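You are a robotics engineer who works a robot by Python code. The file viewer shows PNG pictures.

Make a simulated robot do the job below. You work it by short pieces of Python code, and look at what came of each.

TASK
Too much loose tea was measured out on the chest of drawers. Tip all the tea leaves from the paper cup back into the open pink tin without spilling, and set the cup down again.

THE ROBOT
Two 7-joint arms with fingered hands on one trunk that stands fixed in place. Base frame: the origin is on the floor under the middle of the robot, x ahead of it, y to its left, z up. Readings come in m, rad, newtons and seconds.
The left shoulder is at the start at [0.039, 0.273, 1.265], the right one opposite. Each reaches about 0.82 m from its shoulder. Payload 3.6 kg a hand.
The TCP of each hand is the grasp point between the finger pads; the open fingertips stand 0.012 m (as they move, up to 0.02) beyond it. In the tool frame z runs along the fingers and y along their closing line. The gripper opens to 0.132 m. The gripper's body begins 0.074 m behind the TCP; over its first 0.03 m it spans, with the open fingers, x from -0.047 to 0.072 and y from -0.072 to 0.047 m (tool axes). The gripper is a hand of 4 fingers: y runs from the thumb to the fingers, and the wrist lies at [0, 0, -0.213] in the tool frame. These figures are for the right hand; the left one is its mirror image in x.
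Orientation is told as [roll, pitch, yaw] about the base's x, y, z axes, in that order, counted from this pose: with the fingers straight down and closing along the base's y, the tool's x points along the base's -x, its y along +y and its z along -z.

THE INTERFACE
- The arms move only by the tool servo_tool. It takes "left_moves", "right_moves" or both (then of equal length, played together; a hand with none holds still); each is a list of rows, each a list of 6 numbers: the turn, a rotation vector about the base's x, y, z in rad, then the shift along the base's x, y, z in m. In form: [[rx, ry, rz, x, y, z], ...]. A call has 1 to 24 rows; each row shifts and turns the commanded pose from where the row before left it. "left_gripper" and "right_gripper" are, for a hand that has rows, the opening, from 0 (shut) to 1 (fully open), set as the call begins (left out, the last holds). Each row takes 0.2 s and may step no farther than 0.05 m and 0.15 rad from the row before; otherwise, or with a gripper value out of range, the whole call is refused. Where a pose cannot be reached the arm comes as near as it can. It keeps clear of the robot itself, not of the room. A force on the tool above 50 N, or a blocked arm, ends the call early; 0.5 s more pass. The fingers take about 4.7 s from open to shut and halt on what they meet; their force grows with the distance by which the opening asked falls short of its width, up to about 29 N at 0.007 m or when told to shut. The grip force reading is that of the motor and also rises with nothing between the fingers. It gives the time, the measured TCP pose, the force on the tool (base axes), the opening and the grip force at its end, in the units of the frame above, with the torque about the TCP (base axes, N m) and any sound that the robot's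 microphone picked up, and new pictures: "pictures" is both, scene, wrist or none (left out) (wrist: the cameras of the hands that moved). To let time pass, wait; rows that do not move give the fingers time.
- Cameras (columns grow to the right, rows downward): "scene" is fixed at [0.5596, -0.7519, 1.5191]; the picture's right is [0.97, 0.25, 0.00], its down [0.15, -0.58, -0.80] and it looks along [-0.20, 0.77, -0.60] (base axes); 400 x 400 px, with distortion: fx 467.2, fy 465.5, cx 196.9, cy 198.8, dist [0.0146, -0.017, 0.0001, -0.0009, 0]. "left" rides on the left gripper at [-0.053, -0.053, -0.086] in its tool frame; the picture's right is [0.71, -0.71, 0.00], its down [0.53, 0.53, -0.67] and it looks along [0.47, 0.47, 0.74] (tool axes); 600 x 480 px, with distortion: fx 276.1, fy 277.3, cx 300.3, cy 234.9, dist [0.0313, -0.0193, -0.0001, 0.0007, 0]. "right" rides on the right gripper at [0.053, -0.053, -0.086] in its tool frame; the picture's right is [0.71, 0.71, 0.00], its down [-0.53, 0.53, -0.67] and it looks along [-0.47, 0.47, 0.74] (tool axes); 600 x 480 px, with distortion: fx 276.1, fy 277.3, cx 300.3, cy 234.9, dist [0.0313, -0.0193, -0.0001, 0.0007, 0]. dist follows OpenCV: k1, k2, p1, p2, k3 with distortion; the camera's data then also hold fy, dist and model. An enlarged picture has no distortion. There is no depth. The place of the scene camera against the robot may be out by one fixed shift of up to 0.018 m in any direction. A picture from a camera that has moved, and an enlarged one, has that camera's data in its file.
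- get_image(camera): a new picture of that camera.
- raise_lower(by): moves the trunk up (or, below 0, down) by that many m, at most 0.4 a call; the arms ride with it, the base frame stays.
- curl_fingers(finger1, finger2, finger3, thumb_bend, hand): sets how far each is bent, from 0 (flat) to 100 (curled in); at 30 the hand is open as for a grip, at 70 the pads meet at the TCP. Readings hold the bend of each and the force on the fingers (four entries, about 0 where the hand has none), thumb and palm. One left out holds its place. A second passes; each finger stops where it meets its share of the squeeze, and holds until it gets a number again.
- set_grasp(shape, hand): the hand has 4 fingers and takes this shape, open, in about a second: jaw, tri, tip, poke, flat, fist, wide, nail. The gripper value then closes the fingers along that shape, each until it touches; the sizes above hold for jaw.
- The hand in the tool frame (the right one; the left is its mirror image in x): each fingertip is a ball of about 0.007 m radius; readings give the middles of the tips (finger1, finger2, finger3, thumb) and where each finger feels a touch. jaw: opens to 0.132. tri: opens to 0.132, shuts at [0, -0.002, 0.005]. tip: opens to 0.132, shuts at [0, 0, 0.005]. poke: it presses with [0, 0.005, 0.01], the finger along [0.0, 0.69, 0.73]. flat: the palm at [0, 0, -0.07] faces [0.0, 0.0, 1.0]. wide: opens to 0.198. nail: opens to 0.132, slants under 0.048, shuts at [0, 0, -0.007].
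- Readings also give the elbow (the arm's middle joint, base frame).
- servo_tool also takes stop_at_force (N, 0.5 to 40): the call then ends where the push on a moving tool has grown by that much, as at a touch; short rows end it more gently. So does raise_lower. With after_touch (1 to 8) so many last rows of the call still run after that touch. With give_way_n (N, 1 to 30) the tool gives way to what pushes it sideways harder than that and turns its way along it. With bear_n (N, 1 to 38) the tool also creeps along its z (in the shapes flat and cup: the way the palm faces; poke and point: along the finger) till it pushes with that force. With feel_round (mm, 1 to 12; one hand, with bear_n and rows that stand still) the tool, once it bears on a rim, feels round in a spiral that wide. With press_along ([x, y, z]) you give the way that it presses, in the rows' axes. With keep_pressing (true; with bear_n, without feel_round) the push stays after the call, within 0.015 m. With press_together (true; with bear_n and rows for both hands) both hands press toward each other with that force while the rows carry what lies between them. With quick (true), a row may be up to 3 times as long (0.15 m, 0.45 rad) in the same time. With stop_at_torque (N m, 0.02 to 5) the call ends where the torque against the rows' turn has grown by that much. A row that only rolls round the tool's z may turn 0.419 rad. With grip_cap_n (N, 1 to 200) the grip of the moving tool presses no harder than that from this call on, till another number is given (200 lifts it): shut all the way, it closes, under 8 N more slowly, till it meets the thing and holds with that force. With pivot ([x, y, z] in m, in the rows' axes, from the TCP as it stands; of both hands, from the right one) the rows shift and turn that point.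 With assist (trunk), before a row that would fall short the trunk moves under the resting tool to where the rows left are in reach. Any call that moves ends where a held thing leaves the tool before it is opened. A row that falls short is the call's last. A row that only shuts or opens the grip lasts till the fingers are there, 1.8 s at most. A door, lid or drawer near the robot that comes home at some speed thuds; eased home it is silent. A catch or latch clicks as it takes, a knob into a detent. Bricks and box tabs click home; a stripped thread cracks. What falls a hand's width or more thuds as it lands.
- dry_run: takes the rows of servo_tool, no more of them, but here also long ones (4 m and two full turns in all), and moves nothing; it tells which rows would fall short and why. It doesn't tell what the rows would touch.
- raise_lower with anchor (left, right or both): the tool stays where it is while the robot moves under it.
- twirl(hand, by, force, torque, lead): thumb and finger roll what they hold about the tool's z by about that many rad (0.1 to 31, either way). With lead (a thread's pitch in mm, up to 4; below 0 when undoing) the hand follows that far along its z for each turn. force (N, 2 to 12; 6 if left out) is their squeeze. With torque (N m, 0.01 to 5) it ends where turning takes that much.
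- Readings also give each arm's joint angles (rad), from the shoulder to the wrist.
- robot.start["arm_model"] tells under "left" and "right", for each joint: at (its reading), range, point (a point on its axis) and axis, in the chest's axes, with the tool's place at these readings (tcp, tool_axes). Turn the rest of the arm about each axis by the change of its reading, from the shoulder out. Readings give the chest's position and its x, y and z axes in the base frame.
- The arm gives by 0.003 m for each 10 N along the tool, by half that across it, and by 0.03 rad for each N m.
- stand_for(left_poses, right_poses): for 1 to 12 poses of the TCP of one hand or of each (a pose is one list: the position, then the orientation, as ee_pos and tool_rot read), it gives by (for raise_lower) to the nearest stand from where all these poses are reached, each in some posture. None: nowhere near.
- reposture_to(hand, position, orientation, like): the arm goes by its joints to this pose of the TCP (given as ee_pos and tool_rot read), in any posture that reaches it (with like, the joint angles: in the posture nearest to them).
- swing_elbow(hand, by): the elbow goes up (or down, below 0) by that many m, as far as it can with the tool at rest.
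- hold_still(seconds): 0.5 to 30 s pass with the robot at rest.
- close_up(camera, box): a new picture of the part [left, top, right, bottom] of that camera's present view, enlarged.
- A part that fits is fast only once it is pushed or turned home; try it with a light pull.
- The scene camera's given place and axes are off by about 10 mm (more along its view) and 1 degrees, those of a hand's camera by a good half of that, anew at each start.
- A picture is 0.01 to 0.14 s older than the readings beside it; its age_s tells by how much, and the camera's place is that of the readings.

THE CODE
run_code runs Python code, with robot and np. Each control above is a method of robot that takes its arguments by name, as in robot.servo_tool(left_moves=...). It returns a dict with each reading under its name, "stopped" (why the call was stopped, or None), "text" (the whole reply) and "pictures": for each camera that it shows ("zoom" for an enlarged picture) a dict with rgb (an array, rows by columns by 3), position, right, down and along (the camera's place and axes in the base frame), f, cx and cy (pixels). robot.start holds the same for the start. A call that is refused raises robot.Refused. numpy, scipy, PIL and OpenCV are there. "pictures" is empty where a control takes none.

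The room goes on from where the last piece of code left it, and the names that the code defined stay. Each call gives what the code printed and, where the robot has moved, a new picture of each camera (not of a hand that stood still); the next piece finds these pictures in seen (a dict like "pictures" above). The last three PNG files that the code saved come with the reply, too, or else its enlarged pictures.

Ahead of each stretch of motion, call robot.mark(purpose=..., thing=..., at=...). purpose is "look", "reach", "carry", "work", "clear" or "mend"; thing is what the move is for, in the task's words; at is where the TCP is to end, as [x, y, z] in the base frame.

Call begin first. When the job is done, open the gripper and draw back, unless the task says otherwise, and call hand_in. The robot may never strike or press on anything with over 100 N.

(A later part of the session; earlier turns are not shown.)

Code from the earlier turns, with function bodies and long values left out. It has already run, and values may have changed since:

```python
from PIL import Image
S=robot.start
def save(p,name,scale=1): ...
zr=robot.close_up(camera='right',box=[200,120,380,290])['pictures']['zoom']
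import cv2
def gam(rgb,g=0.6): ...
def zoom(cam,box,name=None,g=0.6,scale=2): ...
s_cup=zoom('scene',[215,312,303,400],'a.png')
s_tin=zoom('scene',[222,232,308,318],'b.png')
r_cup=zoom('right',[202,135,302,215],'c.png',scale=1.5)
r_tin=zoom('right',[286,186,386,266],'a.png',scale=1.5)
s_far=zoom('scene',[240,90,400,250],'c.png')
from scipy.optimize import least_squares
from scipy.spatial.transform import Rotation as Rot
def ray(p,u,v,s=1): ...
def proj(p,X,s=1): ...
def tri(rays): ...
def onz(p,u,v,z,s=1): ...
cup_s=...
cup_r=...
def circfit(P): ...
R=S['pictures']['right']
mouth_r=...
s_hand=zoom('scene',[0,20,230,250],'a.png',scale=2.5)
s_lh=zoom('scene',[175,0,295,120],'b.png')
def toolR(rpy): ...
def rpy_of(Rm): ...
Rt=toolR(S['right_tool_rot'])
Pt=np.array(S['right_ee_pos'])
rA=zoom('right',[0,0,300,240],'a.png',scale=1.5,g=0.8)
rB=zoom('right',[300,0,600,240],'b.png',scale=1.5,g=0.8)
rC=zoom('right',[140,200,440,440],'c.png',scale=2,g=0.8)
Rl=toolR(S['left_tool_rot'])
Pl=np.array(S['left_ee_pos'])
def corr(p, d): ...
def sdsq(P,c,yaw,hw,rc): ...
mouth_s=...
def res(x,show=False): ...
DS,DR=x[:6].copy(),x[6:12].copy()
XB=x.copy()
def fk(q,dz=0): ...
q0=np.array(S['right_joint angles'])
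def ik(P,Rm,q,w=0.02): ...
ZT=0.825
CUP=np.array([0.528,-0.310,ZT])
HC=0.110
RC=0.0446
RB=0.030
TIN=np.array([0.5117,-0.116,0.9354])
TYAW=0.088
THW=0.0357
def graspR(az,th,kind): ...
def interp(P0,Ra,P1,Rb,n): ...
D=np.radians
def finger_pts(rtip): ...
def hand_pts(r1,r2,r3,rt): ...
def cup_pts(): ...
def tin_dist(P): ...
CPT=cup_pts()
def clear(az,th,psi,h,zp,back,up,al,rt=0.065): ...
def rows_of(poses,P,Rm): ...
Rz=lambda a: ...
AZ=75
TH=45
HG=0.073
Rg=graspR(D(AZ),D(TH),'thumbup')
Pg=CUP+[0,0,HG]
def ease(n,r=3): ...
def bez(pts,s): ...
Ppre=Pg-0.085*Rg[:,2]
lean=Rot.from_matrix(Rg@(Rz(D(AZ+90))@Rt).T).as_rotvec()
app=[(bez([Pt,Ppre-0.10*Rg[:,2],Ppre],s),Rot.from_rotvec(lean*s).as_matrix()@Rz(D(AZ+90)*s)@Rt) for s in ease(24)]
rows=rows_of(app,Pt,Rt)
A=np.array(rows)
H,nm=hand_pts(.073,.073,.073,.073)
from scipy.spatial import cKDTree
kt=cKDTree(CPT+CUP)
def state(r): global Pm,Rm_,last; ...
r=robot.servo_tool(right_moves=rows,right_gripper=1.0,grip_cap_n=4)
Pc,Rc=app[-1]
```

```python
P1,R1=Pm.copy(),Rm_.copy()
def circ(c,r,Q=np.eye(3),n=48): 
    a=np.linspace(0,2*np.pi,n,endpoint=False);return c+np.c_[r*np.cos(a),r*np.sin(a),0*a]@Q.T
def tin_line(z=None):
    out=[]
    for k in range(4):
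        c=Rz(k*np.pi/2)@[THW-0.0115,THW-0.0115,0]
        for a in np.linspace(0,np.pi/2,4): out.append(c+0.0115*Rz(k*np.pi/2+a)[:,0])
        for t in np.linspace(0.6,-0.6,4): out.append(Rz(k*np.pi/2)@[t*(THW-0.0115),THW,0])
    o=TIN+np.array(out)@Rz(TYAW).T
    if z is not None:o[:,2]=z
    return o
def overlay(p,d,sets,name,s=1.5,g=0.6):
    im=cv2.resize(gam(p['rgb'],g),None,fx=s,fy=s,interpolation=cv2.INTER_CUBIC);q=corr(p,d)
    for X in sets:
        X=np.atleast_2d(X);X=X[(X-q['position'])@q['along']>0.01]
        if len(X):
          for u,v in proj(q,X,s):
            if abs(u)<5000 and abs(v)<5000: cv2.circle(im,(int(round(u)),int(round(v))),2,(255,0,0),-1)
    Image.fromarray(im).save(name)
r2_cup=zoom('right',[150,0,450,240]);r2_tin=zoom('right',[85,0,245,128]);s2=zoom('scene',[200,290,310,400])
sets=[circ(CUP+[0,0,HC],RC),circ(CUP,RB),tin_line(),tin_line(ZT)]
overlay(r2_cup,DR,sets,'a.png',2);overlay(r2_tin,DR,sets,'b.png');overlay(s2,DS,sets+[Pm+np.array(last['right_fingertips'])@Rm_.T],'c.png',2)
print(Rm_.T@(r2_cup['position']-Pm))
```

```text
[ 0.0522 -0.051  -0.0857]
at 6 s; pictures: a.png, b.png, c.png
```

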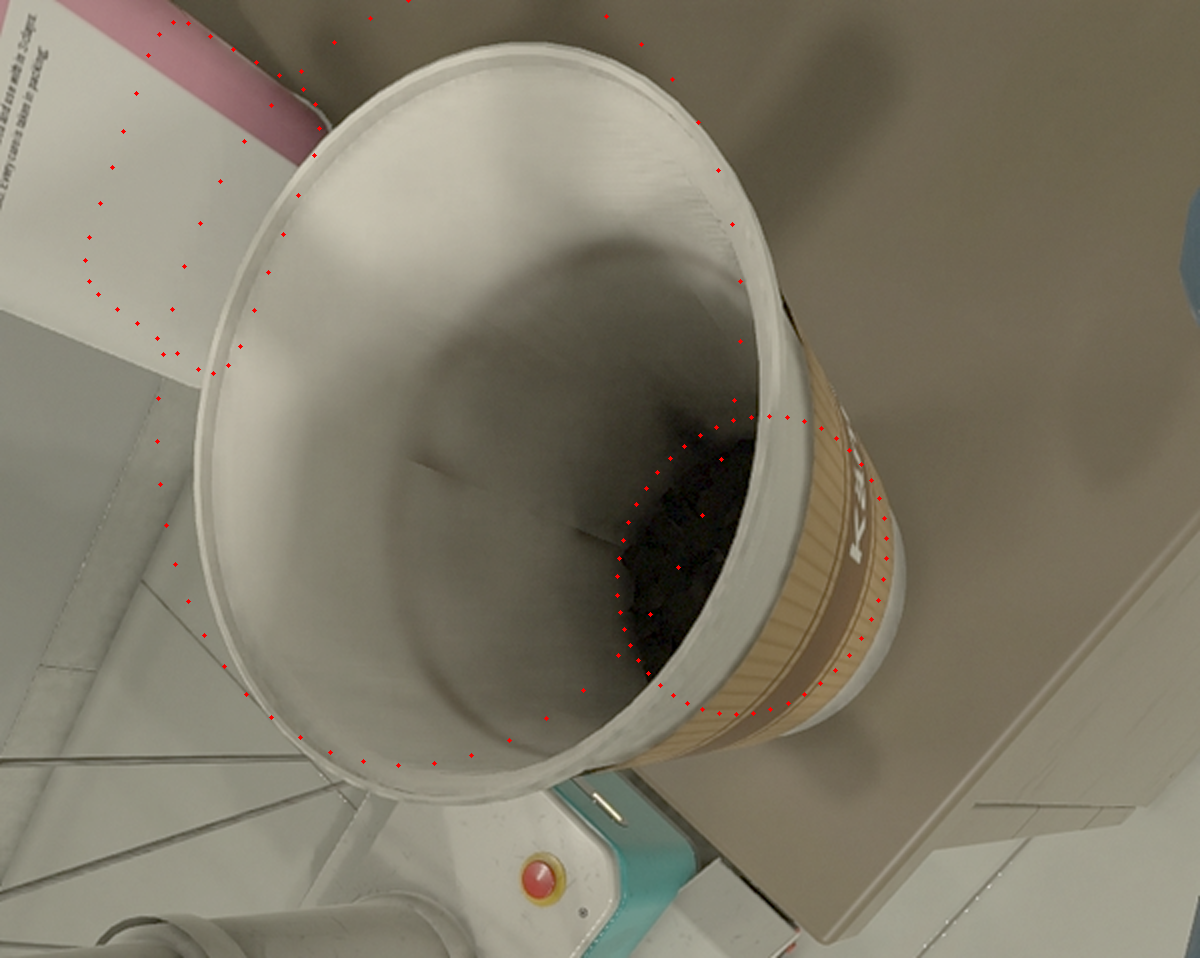

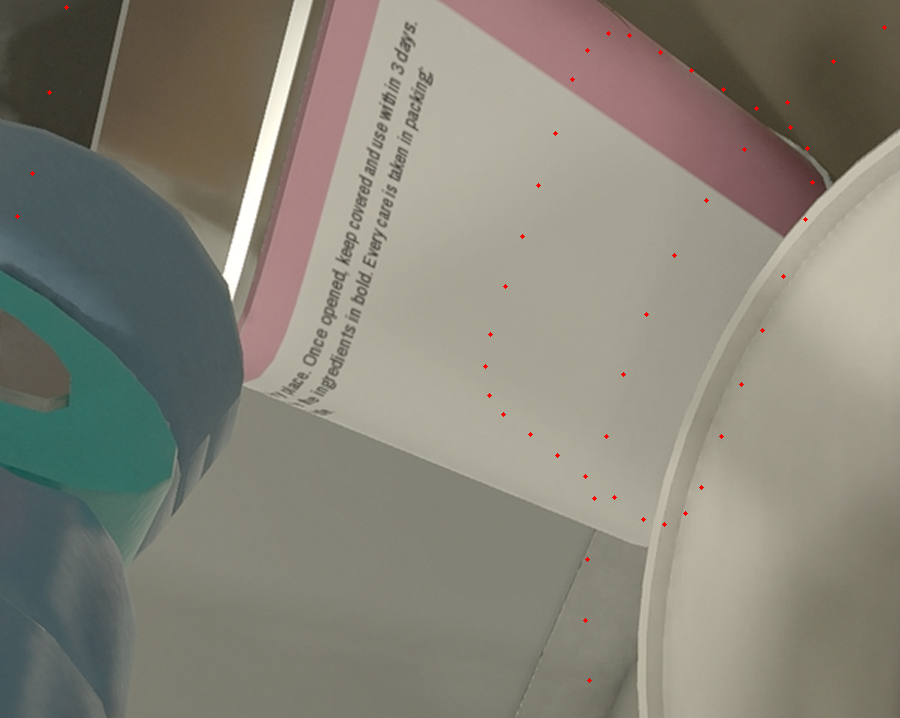

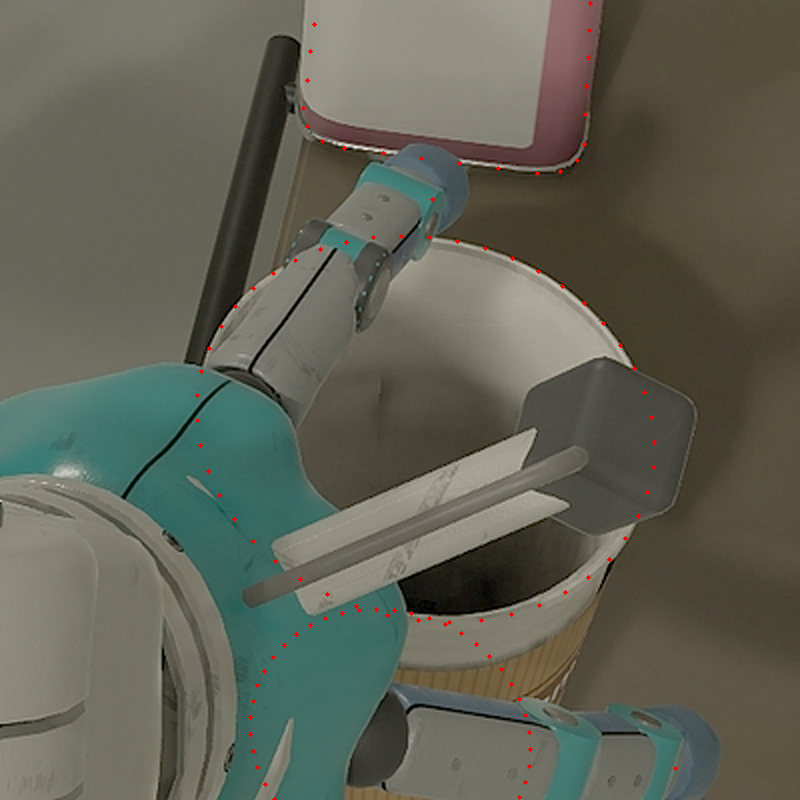

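```python
cup_r2=[(194,480),(204,360),(250,235),(330,127),(430,60),(535,41),(630,66),(720,150),(775,275),(787,400),(765,550),(700,675),(600,765),(455,805),(340,780),(255,705),(208,595)]
base_r2=[(899,540),(906,580),(900,625),(880,668),(845,708),(805,731)]
base_r=[(385,112),(410,84),(450,61),(500,54),(550,63),(600,92),(635,135),(650,180)]
Mn=np.c_[[.7071,.7071,0],[-.5256,.5256,-.6689],[-.473,.473,.7434]];Mn=Rot.from_matrix(Mn).as_matrix();tn=np.array([.053,-.053,-.086])
def camtool(p):
    Rr=Rot.from_matrix(np.c_[p['right'],p['down'],p['along']]@Mn.T).as_matrix();return p['position']-Rr@tn,Rr
for p,P,Rr in ((R,Pt,Rt),(r2_cup,P1,R1)):
    a,b=camtool(p);print(a,P,Rot.from_matrix(b@Rr.T).as_rotvec())
print(fk(np.array(last['right_joint angles']))[0])
def hcam(p,P,Rr,m):
    q=dict(p);q['position']=P+Rr@(tn+m[:3]);q['right'],q['down'],q['along']=(Rr@Mn@Rot.from_rotvec(m[3:]).as_matrix()).T;return q
def res2(x,show=False):
    ds,m=x[:6],x[6:12]; r1,z1,w1,r2,z2,w2=x[12:18]
    cx,cy,cz,cr=x[18:22]; tx,ty,tz,tyaw,thw,trc=x[22:28]; zt,br=x[28:30]; dp=x[30:48].reshape(3,6); cor=x[48:50]; btn=x[50:53]
    poses=[((P+d[:3]),Rot.from_rotvec(d[3:]).as_matrix()@Rr) for (P,Rr),d in zip([camtool(R),camtool(r2_cup),(Pl,Rl)],dp)]
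    C=lambda p,k:hcam(p,*poses[k],m); Sc=lambda p:corr(p,ds); W=lambda t,k:poses[k][0]+poses[k][1]@np.array(t)
    out=[]
    def ob(q,s,X,uv,sig): out.extend((proj(q,X,s)[0]-uv)/sig)
    for p,s,t,uv,sg in [(rA,1.5,(w1,-r1,z1),(262,194),6),(rB,1.5,(r1,-w1,z1),(536,196),6),(rB,1.5,(r2,-w2,z2),(592,429),8),(rC,2,(-r1,-w1,z1),(133,453),4),(rC,2,(-r2,-w2,z2),(82,665),4),(rC,2,(w1,r1,z1),(1083,449),4),(rC,2,(w2,r2,z2),(1116,660),5)]: ob(C(p,0),s,W(t,0),uv,sg)
    for t,uv in [((r2,-w2,z2),(139,554)),((r1,-w1,z1),(127,647)),((-r2,-w2,z2),(629,622)),((-r1,-w1,z1),(680,729)),((-w1,-r1,z1),(294,858)),((.073,0,.005),(141,690)),((0,.073,.005),(535,576)),((-.073,0,.005),(715,777)),((0,-.073,.005),(268,930))]: ob(Sc(s_hand),2.5,W(t,0),uv,3)
    for t,uv in [((-r2,-w2,z2),(643,196)),((-r1,-w1,z1),(679,316)),((r2,-w2,z2),(134,160)),((r1,-w1,z1),(95,272)),((-w1,-r1,z1),(354,392)),((-w2,r2,z2),(468,108)),((-w1,r1,z1),(468,204)),((-.073,0,.005),(695,383)),((0,.073,.005),(441,263)),((.073,0,.005),(86,335)),((0,-.073,.005),(319,470))]: ob(Sc(s_lh),2,W(t,2),uv,3)
    for t,uv,sg in [((r2,-w2,z2),(565,718),3),((r1,-w1,z1),(647,718),3),((w1,-r1,z1),(429,224),3),((.073,0,.005),(684,747),6),((0,-.073,.005),(432,180),6)]: ob(Sc(s2),2,W(t,1),uv,sg)
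    ob(C(rA,0),1.5,np.r_[cor,zt],(757,343),3);ob(C(r2_cup,1),2,np.r_[cor,zt],(827,942),5)
    ob(C(rB,0),1.5,btn,(314,182),3);ob(C(r2_cup,1),2,btn,(539,880),3);ob(Sc(S['pictures']['scene']),1,btn,(135,394),1.5)
    n1=len(out)
    for q,s,pts in ((Sc(s_cup),2,cup_s),(C(r_cup,0),1.5,cup_r),(C(r2_cup,1),2,cup_r2)):
        out.extend([(np.linalg.norm(onz(q,u,v,cz,s)[:2]-[cx,cy])-cr)/0.0005 for u,v in pts])
    for q,s,pts in ((Sc(s_tin),2,mouth_s),(C(r_tin,0),1.5,mouth_r),(C(r2_tin,1),1.5,[(124,0),(96,148)])):
        out.extend(sdsq([onz(q,u,v,tz,s) for u,v in pts],[tx,ty],tyaw,thw,trc)/0.0005)
    for q,s,pts in ((C(r_cup,0),1.5,base_r),(C(r2_cup,1),2,base_r2)):
        out.extend([(np.linalg.norm(onz(q,u,v,zt,s)[:2]-[cx,cy])-br)/0.0005 for u,v in pts])
    for a,b in [((177,683),(571,387)),((275,689),(531,415)),((490,721),(460,458))]:
        (o1,d1),(o2,d2)=ray(Sc(s_far),*a,2),ray(C(zr,0),*b); n=np.cross(d1,d2); out.append((o1-o2)@n/np.linalg.norm(n)/0.002)
    if show: print(np.round(out[:n1],1),np.round(out[n1:],1))
    out.extend(ds/[.012,.012,.02,.017,.017,.017]);out.extend(m/[.006,.006,.008,.01,.01,.01]);out.extend((dp/[.002,.002,.002,.003,.003,.003]).ravel())
    return np.array(out)
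x0=np.r_[XB[:6],np.zeros(6),XB[12:30],np.zeros(18),.48,-.36,.15,-.15,.25]
sol=least_squares(res2,x0,x_scale=0.001);x=sol.x;res2(x,True)
sd=np.sqrt(np.diag(np.linalg.inv(sol.jac.T@sol.jac)))
for n,s_ in dict(scene=slice(0,6),mount=slice(6,12),pins=slice(12,18),cup=slice(18,22),tin=slice(22,28),table=slice(28,30),p0=slice(30,36),p1=slice(36,42),pl=slice(42,48),c=slice(48,53)).items(): print(n,x[s_],sd[s_])
X2=x.copy()
```

```text
[ 0.3529 -0.3835  1.2336] [ 0.3538 -0.381   1.2368] [-0.0001 -0.      0.0021]
[ 0.5103 -0.3706  0.9574] [ 0.5113 -0.3698  0.9591] [ 0.0026 -0.0021  0.0025]
[ 0.5095 -0.3687  0.9623]
[ 0.3  0.3  0.8  0.   0.5  0.1 -0.1  0.2  0.5  0.  -1.   0.1 -0.2 -0.2
 -0.7  0.3 -0.5  0.2  0.5 -0.   0.8  0.2 -0.3 -0.3 -0.4  0.   0.4  0.3
 -0.   0.1 -0.1 -0.1  0.3  0.3 -0.5  0.7  0.3  0.9  0.5  0.8  0.5 -1.
 -0.4 -1.6 -0.4 -0.6 -0.6  0.1 -0.3  0.   0.6 -0.1 -0.  -0.1 -0.5 -1.2
  0.5 -0.3  0.8  0.4 -1.1  0.5 -0.8  0.8 -1.   2.6 -0.6  1.6 -0.1  0.1
 -0.1 -0.1 -0.3  0.2] [ 0.1 -0.5 -0.1  0.7  0.5 -0.9  0.2 -0.   0.1  0.   0.1 -0.4 -0.5 -0.3
 -0.2 -1.2  0.7  0.6 -0.2 -1.8 -0.6  0.8  0.4 -0.7 -0.7  0.9  1.1  0.8
  0.2 -0.4 -0.5 -0.9 -0.4  0.1  2.1  2.3  0.8 -1.7 -0.7  0.5 -0.3  0.9
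  1.7  0.3 -0.2  0.   0.1 -0.5  0.1  0.1  0.7  1.4  0.3 -0.4 -0.1 -0.7
 -0.1 -1.4 -0.8 -0.  -0.5 -0.7  0.2  0.6  0.4 -0.2 -0.8 -1.3 -0.1 -0.3
  0.2  0.7  0.  -1.   1.1  0.9  0.1 -0.1 -0.6 -0.4 -0.1  0.3  0.8 -0.9
 -0.3 -0.1 -0.2  0.2  0.4  0.2  0.3  0.2]
scene [-0.0003  0.0005  0.0272  0.0062 -0.0081  0.0066] [0.0019 0.0017 0.0023 0.0018 0.0025 0.0022]
mount [-0.0045  0.0088  0.0034  0.0065  0.0076  0.0023] [0.0004 0.0004 0.0005 0.0022 0.0026 0.002 ]
pins [ 0.0686 -0.012   0.0067  0.0588 -0.0385  0.0072] [0.0003 0.0004 0.0002 0.0003 0.0004 0.0003]
cup [ 0.5278 -0.3117  0.9319  0.0448] [0.0013 0.0015 0.0018 0.0002]
tin [ 0.5116 -0.1161  0.9311  0.09    0.0359  0.0116] [0.0013 0.0021 0.002  0.0065 0.0002 0.0007]
table [0.8199 0.0293] [0.0026 0.0004]
p0 [ 0.0003  0.0004  0.0019 -0.0018 -0.0002  0.0013] [0.0013 0.0014 0.0013 0.0024 0.0023 0.0024]
p1 [-0.0002  0.0014  0.0004 -0.0022  0.0006 -0.0006] [0.0013 0.0014 0.0015 0.0024 0.0024 0.0027]
pl [-0.     -0.0019 -0.0021 -0.0008  0.0004 -0.0011] [0.0013 0.0017 0.0014 0.0026 0.0025 0.0026]
c [ 0.4799 -0.3701  0.1742 -0.0518  0.2416] [0.0016 0.0017 0.0054 0.0069 0.0158]
at 6 s; pictures: none, as the robot has not moved
```

```python
DS=X2[:6];MT=X2[6:12];ZT=X2[28];CUP=np.array([X2[18],X2[19],ZT]);HC=X2[20]-ZT;RC=X2[21];RB=X2[29];TIN=X2[22:25].copy();TYAW=X2[25];THW=X2[26];CPT=cup_pts()
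Pnow=camtool(r2_cup)[0]+X2[36:39]
Pg=CUP+[0,0,HC-0.037]
d=Pg-Pnow;print(d)
poses=[(Pc+d*s,Rc) for s in ease(8,2)]
robot.mark(purpose='reach',thing='paper cup',at=[float(v) for v in Pg])
r=robot.servo_tool(right_moves=rows_of(poses,Pc,Rc));Pc,Rc=poses[-1];state(r)
def hand(p,dp=np.array([0,0.001,0.0005])):
    P,Rr=camtool(p);return hcam(p,P+dp,Rr,MT)
Z6=np.zeros(6)
r3=robot.get_image(camera='right')['pictures']['right'];s3=zoom('scene',[200,290,310,400])
print(camtool(r3)[0])
sets=[circ(CUP+[0,0,HC],RC),circ(CUP,RB),tin_line()]
overlay(hand(r3),Z6,sets,'a.png',2);overlay(s3,DS,sets+[Pm+np.array(last['right_fingertips'])@Rm_.T],'b.png',2)
```

```text
[ 0.0177  0.0576 -0.063 ]
stopped: None
t: 7.7
right_ee_pos: [0.5284, -0.3093, 0.8965]
right_tool_rot: [-0.785, 0.004, 2.883]
right_force: [-0.7, 0.4, 0.7]
right_torque: [0.0, 0.02, -0.02]
right_gripper_width: 0.1318
right_gripper_force: 0.0
right_shape: jaw
right_bend: [30.0, 30.0, 30.0, 30.0]
right_finger forces: [0.0, 0.0, 0.0, 0.1, 0.0, 0.0]
right_fingertips: [[0.0722, 0.0001, 0.0047], [0.0, 0.0718, 0.0046], [-0.0725, -0.0004, 0.0052], [0.0003, -0.0733, 0.0048]]
right_joint angles: [0.628, 0.916, -0.628, 1.234, -1.295, 1.136, -1.285]
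right_elbow: [0.2088, -0.5004, 1.0939]
right joints allow a turn about the tool's z of: [5.236, -1.745]
trunk travel left (down, up): [-0.511, 0.164]
chest position: [0.0026, 0.0004, 1.2347]
[ 0.5291 -0.312   0.895 ]
at 8 s; pictures: scene, right, a.png, b.png
```

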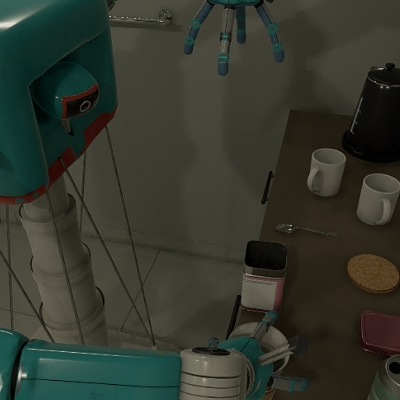

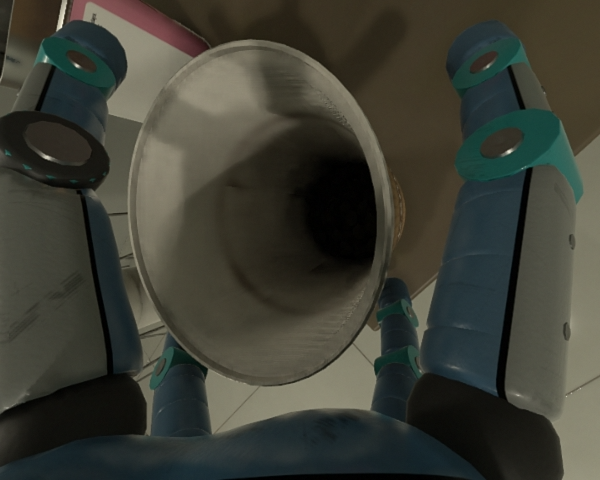

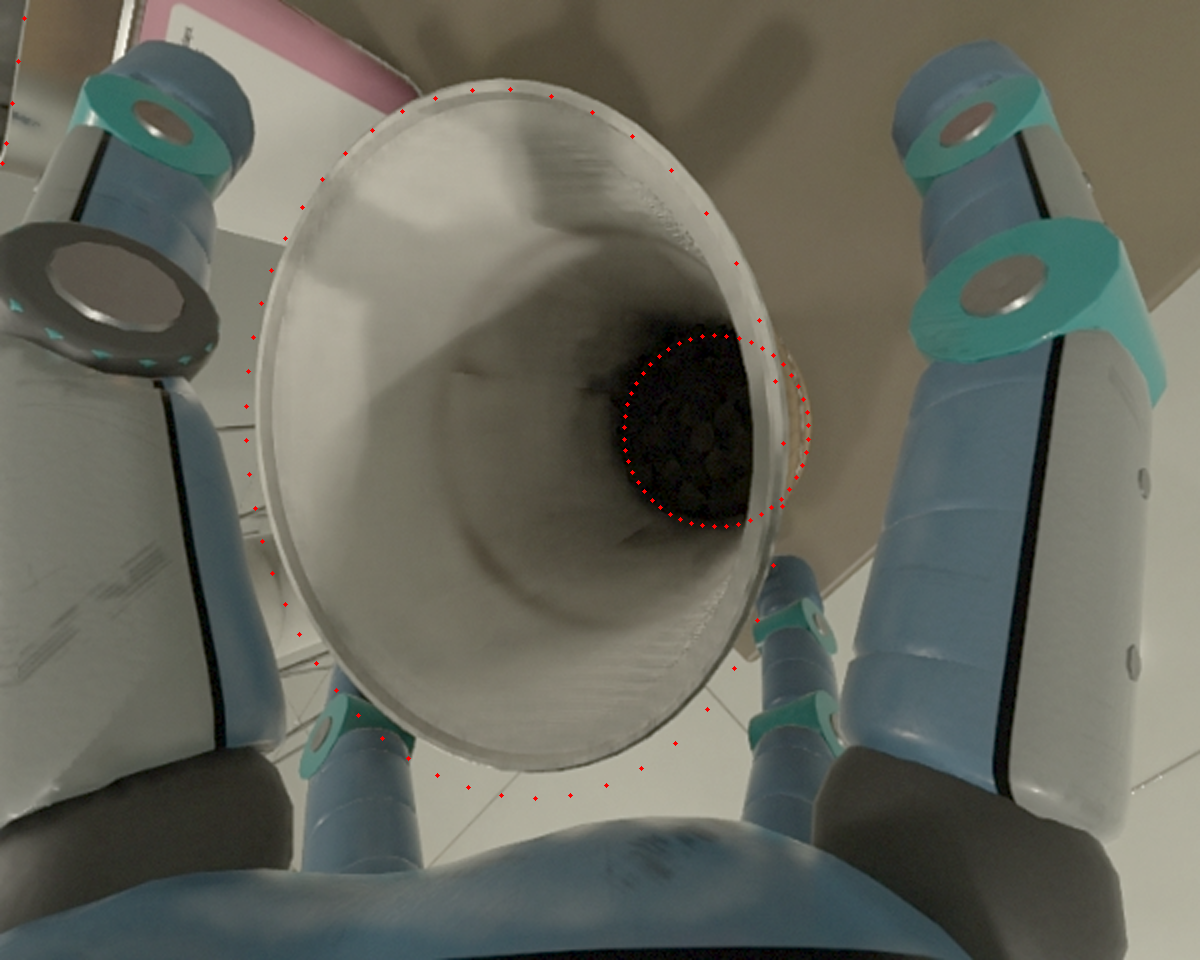

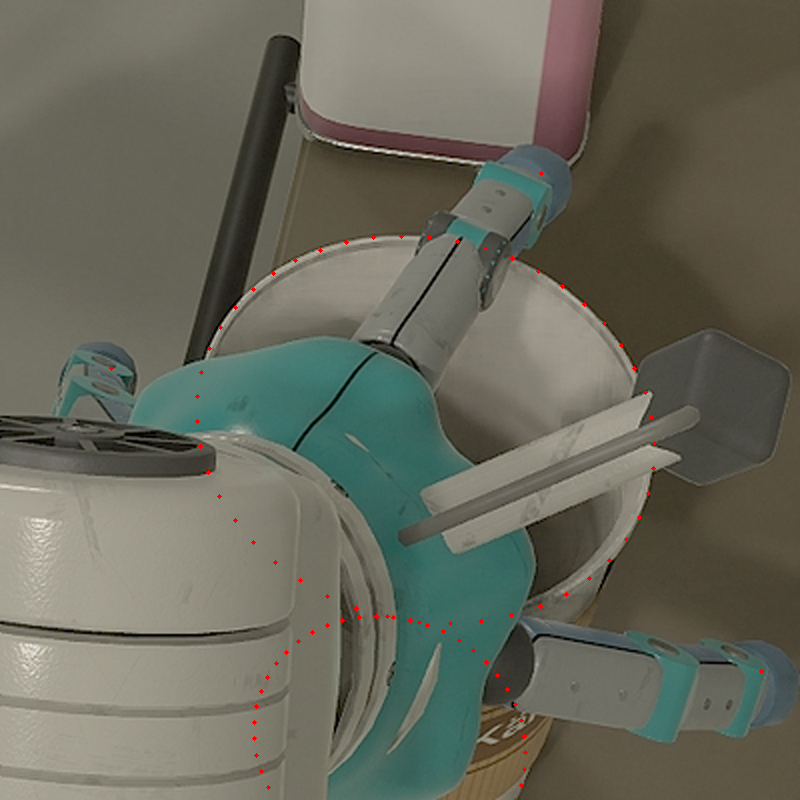

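```python
cup_r3=[(256,420),(268,300),(305,200),(370,128),(430,90),(505,78),(600,103),(680,170),(745,268),(778,355),(788,440),(775,545),(730,660),(650,738),(535,771),(420,742),(335,665),(278,550)]
def toolcam(p): return hcam(p,np.zeros(3),np.eye(3),MT)
def fit_rim(p,pts,s,c0,n0,sig_n=0.003):
    q=toolcam(p);rays=[ray(q,u,v,s) for u,v in pts]
    e1=np.cross(n0,[1,0,0]);e1/=np.linalg.norm(e1);e2=np.cross(n0,e1)
    def nn(x): n=n0+x[3]*e1+x[4]*e2;return n/np.linalg.norm(n)
    def f(x):
        n=nn(x);return np.r_[[(np.linalg.norm(o+d*((x[:3]-o)@n)/(d@n)-x[:3])-RC)/0.0004 for o,d in rays],x[3:]/sig_n]
    so=least_squares(f,np.r_[c0,0,0],x_scale=0.001);return so.x[:3],nn(so.x),np.round(so.fun,1)
Pt3,Rt3=camtool(r3)
c0=Rt3.T@(CUP+[0,0,HC]-Pt3);n0=Rt3.T@[0,0,1]
c3,n3,f_=fit_rim(r3,cup_r3,2,c0,n0);print(c0,c3,n3,f_)
print('rim centre from TCP, base axes',Rt3@c3)
fdir=np.cross([1,0,0],n3);fdir*=np.sign(fdir[2])
print('far rim',c3+RC*fdir,'near rim',c3-RC*fdir,'axis at y=0',c3-n3*c3[1]/n3[1])
print(fit_rim(r3,cup_r3,2,c0,n0,1))
```

```text
[-0.0012 -0.0261 -0.0261] [-0.     -0.0251 -0.024 ] [ 0.0028 -0.7064 -0.7079] [-1.  -0.4  1.5 -0.1  0.6 -0.1 -0.5 -1.3 -0.7  0.6  0.8  0.3  0.8 -0.2
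 -1.3  0.3  1.  -0.3 -0.2  0.2]
rim centre from TCP, base axes [0.0001 0.0008 0.0347]
far rim [-0.     -0.0568  0.0077] near rim [-0.      0.0066 -0.0556] axis at y=0 [-0.0001  0.      0.0012]
(array([-0.0001, -0.025 , -0.0241]), array([-0.    , -0.7047, -0.7095]), array([-1. , -0.6,  1.3, -0.2,  0.5, -0. , -0.3, -1.1, -0.6,  0.7,  0.8,
        0.3,  0.6, -0.5, -1.4,  0.3,  1.3, -0.1, -0. ,  0. ]))
at 8 s; pictures: none, as the robot has not moved
```

```python
dz=0.003*Rc[:,2]
rows=[[0,0,0]+[float(v) for v in dz]]+[[0]*6]*11
r=robot.servo_tool(right_moves=rows,right_gripper=0.5,grip_cap_n=5);Pc=Pc+dz;state(r)
r4=robot.get_image(camera='right')['pictures']['right'];s4=zoom('scene',[200,290,310,400])
overlay(hand(r4),Z6,sets,'a.png',2);overlay(s4,DS,sets+[Pm+np.array(last['right_fingertips'])@Rm_.T],'b.png',2)
```

```text
stopped: None
t: 10.2
right_ee_pos: [0.5296, -0.3092, 0.8933]
right_tool_rot: [-0.782, 0.004, 2.883]
right_force: [-0.4, 0.3, 0.1]
right_mean force: [-0.06, -0.07, 0.37]
right_torque: [0.04, 0.03, 0.01]
right_gripper_width: 0.0869
right_gripper_force: 4.7
right_shape: jaw
right_bend: [48.0, 40.0, 48.0, 41.0]
right_finger forces: [3.2, 3.5, 3.4, 0.0, 4.9, 0.1]
right_fingertips: [[0.043, -0.0003, 0.0038], [0.0, 0.0563, 0.0062], [-0.0423, -0.0003, 0.0049], [0.0, -0.058, 0.0058]]
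right_touch: [[0.0378, 0.0017, 0.0045], [-0.0003, 0.0522, 0.0077], [-0.0388, 0.0002, 0.0033], [0.0002, -0.0538, -0.0004]]
right_joint angles: [0.628, 0.911, -0.632, 1.23, -1.299, 1.131, -1.286]
right_elbow: [0.2052, -0.4951, 1.0943]
right joints allow a turn about the tool's z of: [5.236, -1.745]
trunk travel left (down, up): [-0.511, 0.164]
chest position: [0.0026, 0.0003, 1.2347]
at 10 s; pictures: scene, right, a.png, b.png
```

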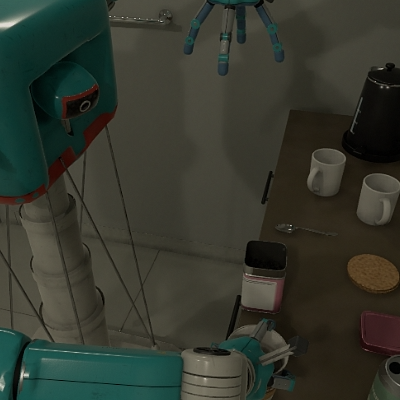

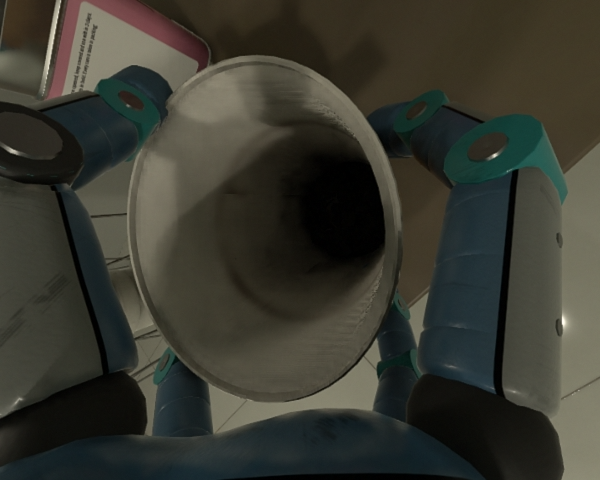

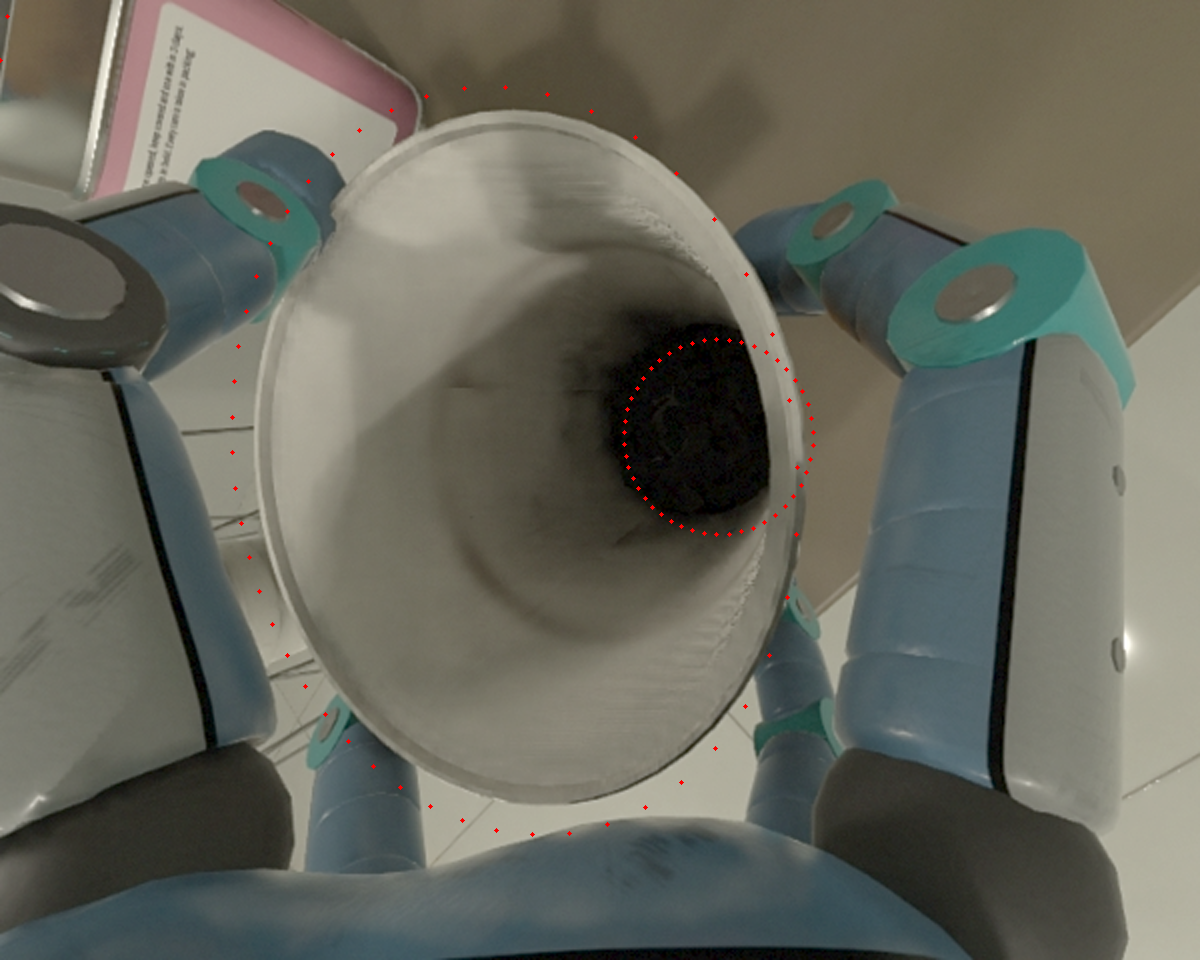

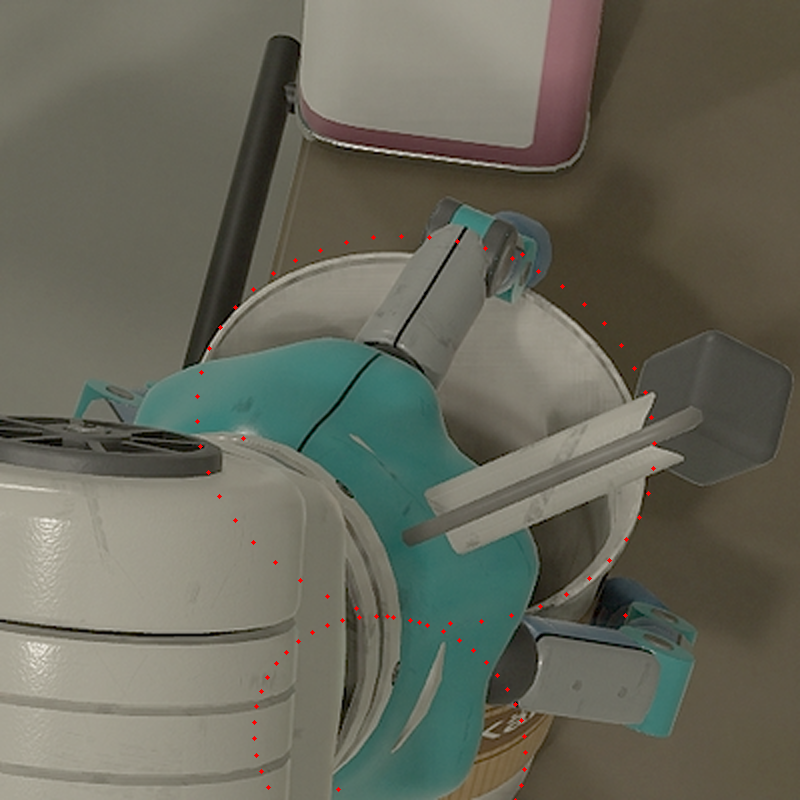

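```python
def rim_auto(p,c,n,N=60,win=7):
    # find the outer edge of the rim near the prediction: strongest bright-to-dark step outward
    q=toolcam(p);Q=Rot.align_vectors([n],[[0,0,1]])[0].as_matrix();uv=proj(q,circ(c,RC,Q,N))
    g=p['rgb'].astype(np.float32);out=[]
    for i in range(N):
        t=uv[(i+1)%N]-uv[i-1];nr=np.array([t[1],-t[0]])/np.linalg.norm(t)
        if nr@(uv[i]-uv.mean(0))<0:nr=-nr
        ss=np.arange(-win,win,0.25);xy=(uv[i]+ss[:,None]*nr).astype(np.float32)
        v=cv2.remap(g,xy[None,:,0],xy[None,:,1],cv2.INTER_LINEAR)[0].mean(1);dv=v[6:]-v[:-6];k=dv.argmin()
        if dv[k]<-10: out.append(xy[k+3])
    return out
cup_r4=[(253,450),(262,350),(290,280),(375,158),(440,122),(520,110),(610,135),(690,200),(755,290),(792,380),(804,480),(790,590),(745,690),(670,768),(550,804),(440,778),(345,700),(278,580)]
c4,n4,f_=fit_rim(r4,cup_r4,2,c3,n3,1);print(c4,n4,f_)
Pt4,Rt4=camtool(r4);print('axis in base',Rt4@n4,'base centre',Pt4+Rt4@(c4-HC*n4))
pts=rim_auto(r4,c4,n4,win=3);print(len(pts),fit_rim(r4,pts,1,c4,n4,1))
Pgrasp,Rgrasp=Pc.copy(),Rc.copy()
# finger shapes as now bent
q=toolcam(r4)
for nme,uv,ax,val in (('f1 mid',(975,292),1,-0.0072),('f1 dist',(833,219),1,-0.0067),('th mid',(55,268),0,0.01),('th dist',(263,201),0,0.0067),('f3 mid',(326,722),1,-0.0072)):
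    o,d=ray(q,*uv,2);print(nme,o+d*(val-o[ax])/d[ax])
z=zoom('right',[270,140,420,270],'a.png',g=0.4)
```

```text
[-0.0009 -0.0222 -0.0266] [ 0.0374 -0.7008 -0.7123] [ 0.9  0.6 -2.6  0.6  0.8  0.8  0.2 -1.1 -0.8  0.2  0.2  0.3  0.1  0.3
 -0.3 -0.2 -0.2  0.2 -0.  -0. ]
axis in base [ 0.0314 -0.0137  0.9994] base centre [ 0.524  -0.3106  0.8142]
45 (array([-0.0005, -0.0226, -0.0261]), array([ 0.0519, -0.7096, -0.7027]), array([ 0. , -0.2, -0.2, -0.4, -0.3, -0.2, -0.1,  0.1,  0.3,  0.4,  0.6,
        0.4,  0.2, -0.1, -0.4,  0.8, -1.9, -1.6,  0.4,  0.6,  0.7,  0.2,
        0.4,  0.2,  0. ,  0.2, -0.3, -0.1, -0.2, -0.4, -0. ,  0.1,  0.3,
       -0. , -0. , -0. , -0.1, -0. , -0.1, -0.1,  0.7, -0.1,  0.1, -0.1,
        0. ,  0. , -0. ]))
f1 mid [ 0.0569 -0.0072 -0.0372]
f1 dist [ 0.0533 -0.0067 -0.0089]
th mid [ 0.01   -0.0604 -0.043 ]
th dist [ 0.0067 -0.0576 -0.0126]
f3 mid [-0.0587 -0.0072 -0.0365]
at 10 s; pictures: a.png
```

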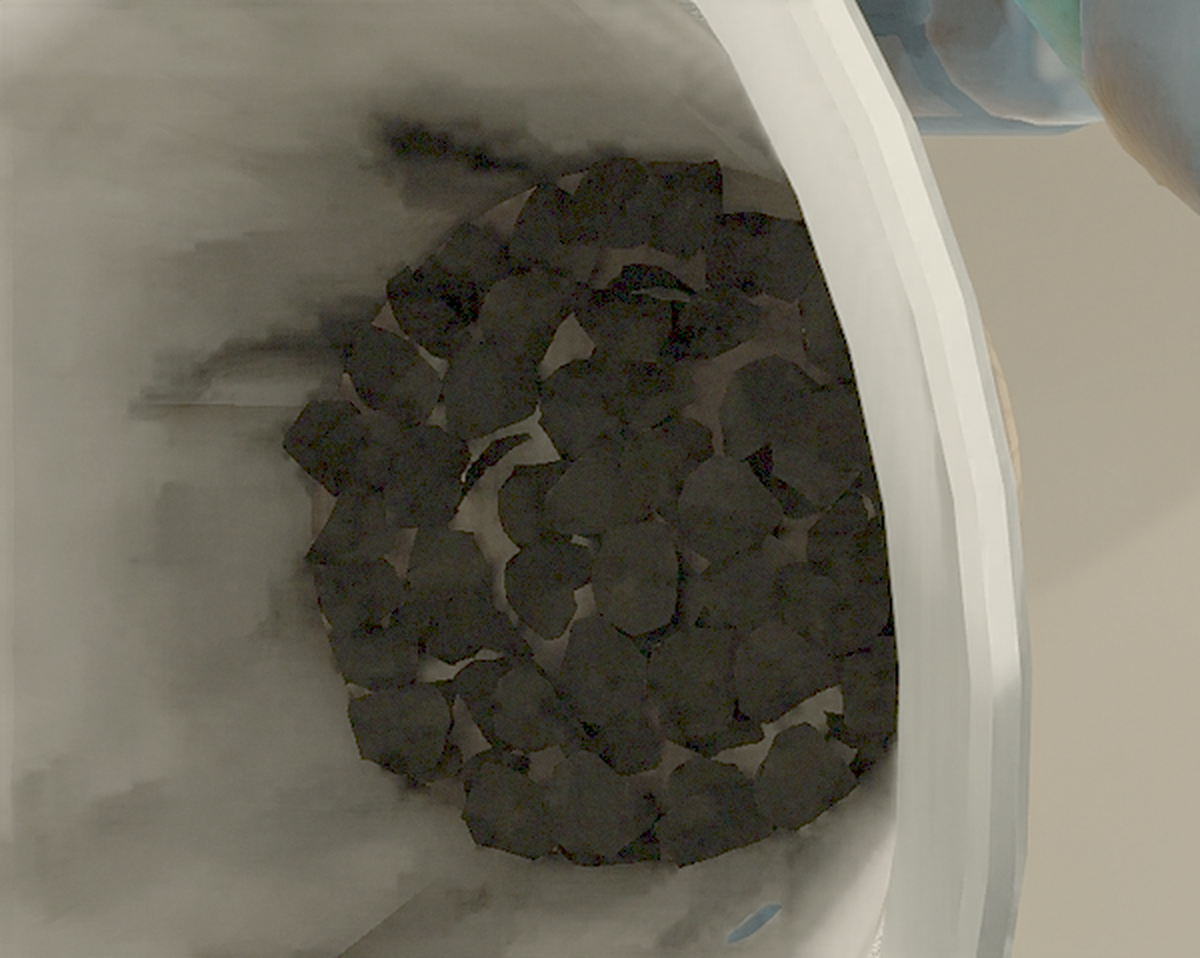

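```python
def hand_pts2():
    out=[];nm=[]
    sh={'side':[(0.035,-0.076),(0.058,-0.037),(0.053,-0.009),(0.043,0.0045)],'top':[(0.035,-0.076),(0.060,-0.040),(0.059,-0.011),(0.058,0.006)]}
    for n,k,d in (('f1','side',(1,0)),('f2','top',(0,1)),('f3','side',(-1,0)),('th','top',(0,-1))):
        J=np.array(sh[k])
        for rr,z in np.concatenate([np.linspace(J[i],J[i+1],6) for i in range(3)]): out.append([rr*d[0],rr*d[1],z,0.0075 if z>-0.005 else 0.0105]);nm.append(n)
    H,n_=hand_pts(.05,.05,.05,.05);k=(n_=='body')|(n_=='cam')
    return np.r_[np.array(out),H[k]],np.r_[np.array(nm),n_[k]]
H,nm=hand_pts2()
cT=np.array([-0.0005,-0.0226,-0.0263]);nT=np.array([0.01,-0.70,-0.714]);nT/=np.linalg.norm(nT)
PSI=39;PD=178
def cupframe():
    f=np.cross([1,0,0],nT);f*=np.sign(f[2])/np.linalg.norm(f);l=np.cross(nT,f)
    u=f*np.sin(D(PSI))+l*np.cos(D(PSI));return np.c_[u,np.cross(nT,u),nT]   # cup axes in the tool frame
def pour_pose(al,back,up,side=0,pd=None):
    pd=PD if pd is None else pd
    K=cupframe();Wc=Rz(D(pd))@Rot.from_euler('y',D(al)).as_matrix();Rr=Wc@K.T
    lip=TIN+Rz(D(pd))@[-back,side,up];return lip-Rr@(cT+RC*K[:,0]),Rr
def solid_tin(P):
    d2=sdsq(P,TIN[:2],TYAW,THW+0.002,0.0115);dz=P[:,2]-TIN[2];return np.where(dz>0,np.hypot(d2,dz),np.abs(d2))
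CAN=onz(hand(rC),204,215,ZT+0.115,2);print('can',CAN)
def check(P,Rr):
    K=cupframe();Wp=P+H[:,:3]@Rr.T;Cw=P+(cT+(CPT-[0,0,HC])@K.T)@Rr.T
    d=solid_tin(Wp)-H[:,3];allp=np.r_[Wp,Cw]
    can=np.hypot(np.maximum(0,np.linalg.norm(allp[:,:2]-CAN[:2],axis=1)-0.035),np.maximum(0,allp[:,2]-CAN[2])).min()
    return 'tilt %3.0f hand %s %3.0f cup %3.0f top %3.0f can %3.0f'%(np.degrees(np.arccos((Rr@nT)[2])),nm[d.argmin()],d.min()*1e3,solid_tin(Cw).min()*1e3,(Cw[:,2].min()-ZT)*1e3,can*1e3)
AL0=72
Pe,Re=pour_pose(AL0,0.028,0.028)
W0=Rc@cupframe();pd0=np.degrees(np.arctan2(W0[1,0],W0[0,0]));resid=Rot.from_matrix(Rc@pour_pose(0,0,0,pd=pd0)[1].T).as_rotvec();print(pd0,resid,Pe)
carry=[]
for s in ease(22):
    w=np.clip((s-0.08)/0.92,0,1)
    Rr=Rot.from_rotvec(resid*(1-w)).as_matrix()@pour_pose(AL0*w**1.5,0,0,pd=pd0+(PD-pd0)*w)[1]
    carry.append((bez([Pc,Pc+[0,0,0.10],Pe+[0.02,-0.05,0.012],Pe],s),Rr))
for p in carry: print(check(*p))
rows=rows_of(carry,Pc,Rc);A=np.array(rows);print(np.linalg.norm(A[:,:3],axis=1).max(),np.linalg.norm(A[:,3:],axis=1).max())
print(robot.dry_run(right_moves=rows)['text'])
for al,up in ((80,.02),(90,.013),(100,.01),(110,.009),(120,.009),(130,.011),(140,.016)): print(check(*pour_pose(al,0.018,up)))
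```

```text
can [ 0.7248 -0.3019  0.9349]
126.00339860520452 [ 0.0122  0.0071 -0.    ] [ 0.5861 -0.1164  0.9903]
tilt   1 hand th 105 cup 114 top  -1 can 112
tilt   1 hand th 105 cup 113 top   7 can 112
tilt   1 hand th 105 cup 113 top  17 can 110
tilt   0 hand th 103 cup 110 top  30 can 106
tilt   2 hand th 100 cup 105 top  41 can 103
tilt   4 hand th  96 cup  99 top  50 can 101
tilt   7 hand th  91 cup  92 top  58 can 100
tilt  10 hand th  87 cup  85 top  65 can 101
tilt  14 hand th  82 cup  76 top  71 can  94
tilt  18 hand th  78 cup  68 top  76 can  87
tilt  22 hand th  74 cup  60 top  81 can  82
tilt  26 hand th  71 cup  53 top  85 can  78
tilt  31 hand f3  66 cup  47 top  89 can  77
tilt  36 hand f3  57 cup  42 top  92 can  79
tilt  41 hand f3  49 cup  39 top  96 can  83
tilt  46 hand f3  42 cup  37 top 100 can  90
tilt  51 hand f3  36 cup  35 top 103 can  98
tilt  57 hand f3  32 cup  34 top 107 can 107
tilt  63 hand f3  27 cup  32 top 111 can 117
tilt  67 hand f3  24 cup  30 top 115 can 125
tilt  70 hand f3  22 cup  28 top 117 can 130
tilt  72 hand f3  22 cup  26 top 119 can 133
0.11441997895154447 0.014769505445628566
every row is in reach
right fingertips at the last pose, as now bent (base frame): [[0.598, -0.088, 1.02], [0.632, -0.146, 0.999], [0.577, -0.141, 0.956], [0.542, -0.081, 0.975]]
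tilt  80 hand f3  14 cup  20 top 126 can 141
tilt  90 hand f3  12 cup  16 top 125 can 146
tilt 100 hand f3  13 cup  16 top 122 can 155
tilt 110 hand th  15 cup  18 top 121 can 167
tilt 120 hand th  12 cup  20 top 121 can 180
tilt 130 hand th   6 cup  21 top 123 can 195
tilt 140 hand th   2 cup  24 top 128 can 205
at 10 s; pictures: scene
```

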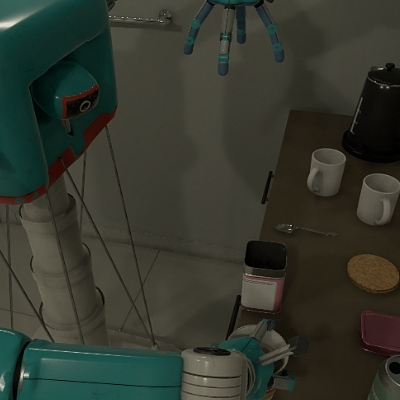

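```python
PSI=36
Pe,Re=pour_pose(AL0,0.028,0.030)
W0=Rc@cupframe();pd0=np.degrees(np.arctan2(W0[1,0],W0[0,0]));resid=Rot.from_matrix(Rc@pour_pose(0,0,0,pd=pd0)[1].T).as_rotvec()
carry=[]
for s in ease(22):
    w=np.clip((s-0.08)/0.92,0,1)
    Rr=Rot.from_rotvec(resid*(1-w)).as_matrix()@pour_pose(AL0*w**1.5,0,0,pd=pd0+(PD-pd0)*w)[1]
    carry.append((bez([Pc,Pc+[0,0,0.10],Pe+[0.02,-0.05,0.012],Pe],s),Rr))
print(check(*carry[-1]))
robot.mark(purpose='carry',thing='paper cup',at=[float(v) for v in Pe])
r=robot.servo_tool(right_moves=rows_of(carry,Pc,Rc));Pc,Rc=carry[-1];state(r);print(Pc,rpy_of(Rc))
def look(box=[210,160,370,320]):
    global rp,sp,Ph,Rh
    rp=robot.get_image(camera='right')['pictures']['right'];sp=zoom('scene',box)
    Ph,Rh=camtool(rp);Ph=Ph+[0,0.001,0.0005];K=cupframe();print('hand',Ph,check(Ph,Rh))
    lip=Ph+Rh@(cT+RC*K[:,0]);print('lip from tin middle (along, left, up)',Rz(D(PD)).T@(lip-TIN))
    sets=[circ(Ph+Rh@cT,RC,Rh@K),circ(Ph+Rh@(cT-HC*nT),RB,Rh@K),tin_line()]
    overlay(hand(rp),Z6,sets,'a.png',2);overlay(sp,DS,sets+[Ph+np.array(last['right_fingertips'])@Rh.T],'b.png',2.5)
look()
```

```text
tilt  72 hand f3  21 cup  28 top 121 can 134
stopped: None
t: 15.1
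right_ee_pos: [0.5845, -0.1175, 0.9923]
right_tool_rot: [0.3, 0.887, -1.994]
right_force: [0.2, 0.9, -0.8]
right_torque: [-0.03, 0.02, 0.0]
right_gripper_width: 0.085
right_gripper_force: 4.9
right_shape: jaw
right_bend: [48.0, 41.0, 49.0, 41.0]
right_finger forces: [3.5, 3.1, 3.4, 0.0, 4.6, 0.0]
right_fingertips: [[0.0421, 0.0004, 0.0044], [-0.0006, 0.0549, 0.0047], [-0.0418, 0.0003, 0.0051], [0.0004, -0.0575, 0.0055]]
right_touch: [[0.0386, -0.0002, 0.004], [0.0001, 0.0511, 0.008], [-0.0367, 0.0012, 0.0042], [-0.0004, -0.053, -0.0008]]
right_joint angles: [0.859, 0.77, -0.873, 1.686, -2.19, 0.754, -1.58]
right_elbow: [0.2645, -0.448, 1.109]
right joints allow a turn about the tool's z of: [4.363, -2.793]
trunk travel left (down, up): [-0.511, 0.164]
chest position: [0.0027, 0.0004, 1.235]
[ 0.5862 -0.1164  0.9924] [ 0.3009  0.8827 -1.9941]
hand [ 0.5846 -0.1154  0.9917] tilt  72 hand f3  19 cup  27 top 120 can 135
lip from tin middle (along, left, up) [-0.0264 -0.001   0.0294]
at 15 s; pictures: scene, right, a.png, b.png
```

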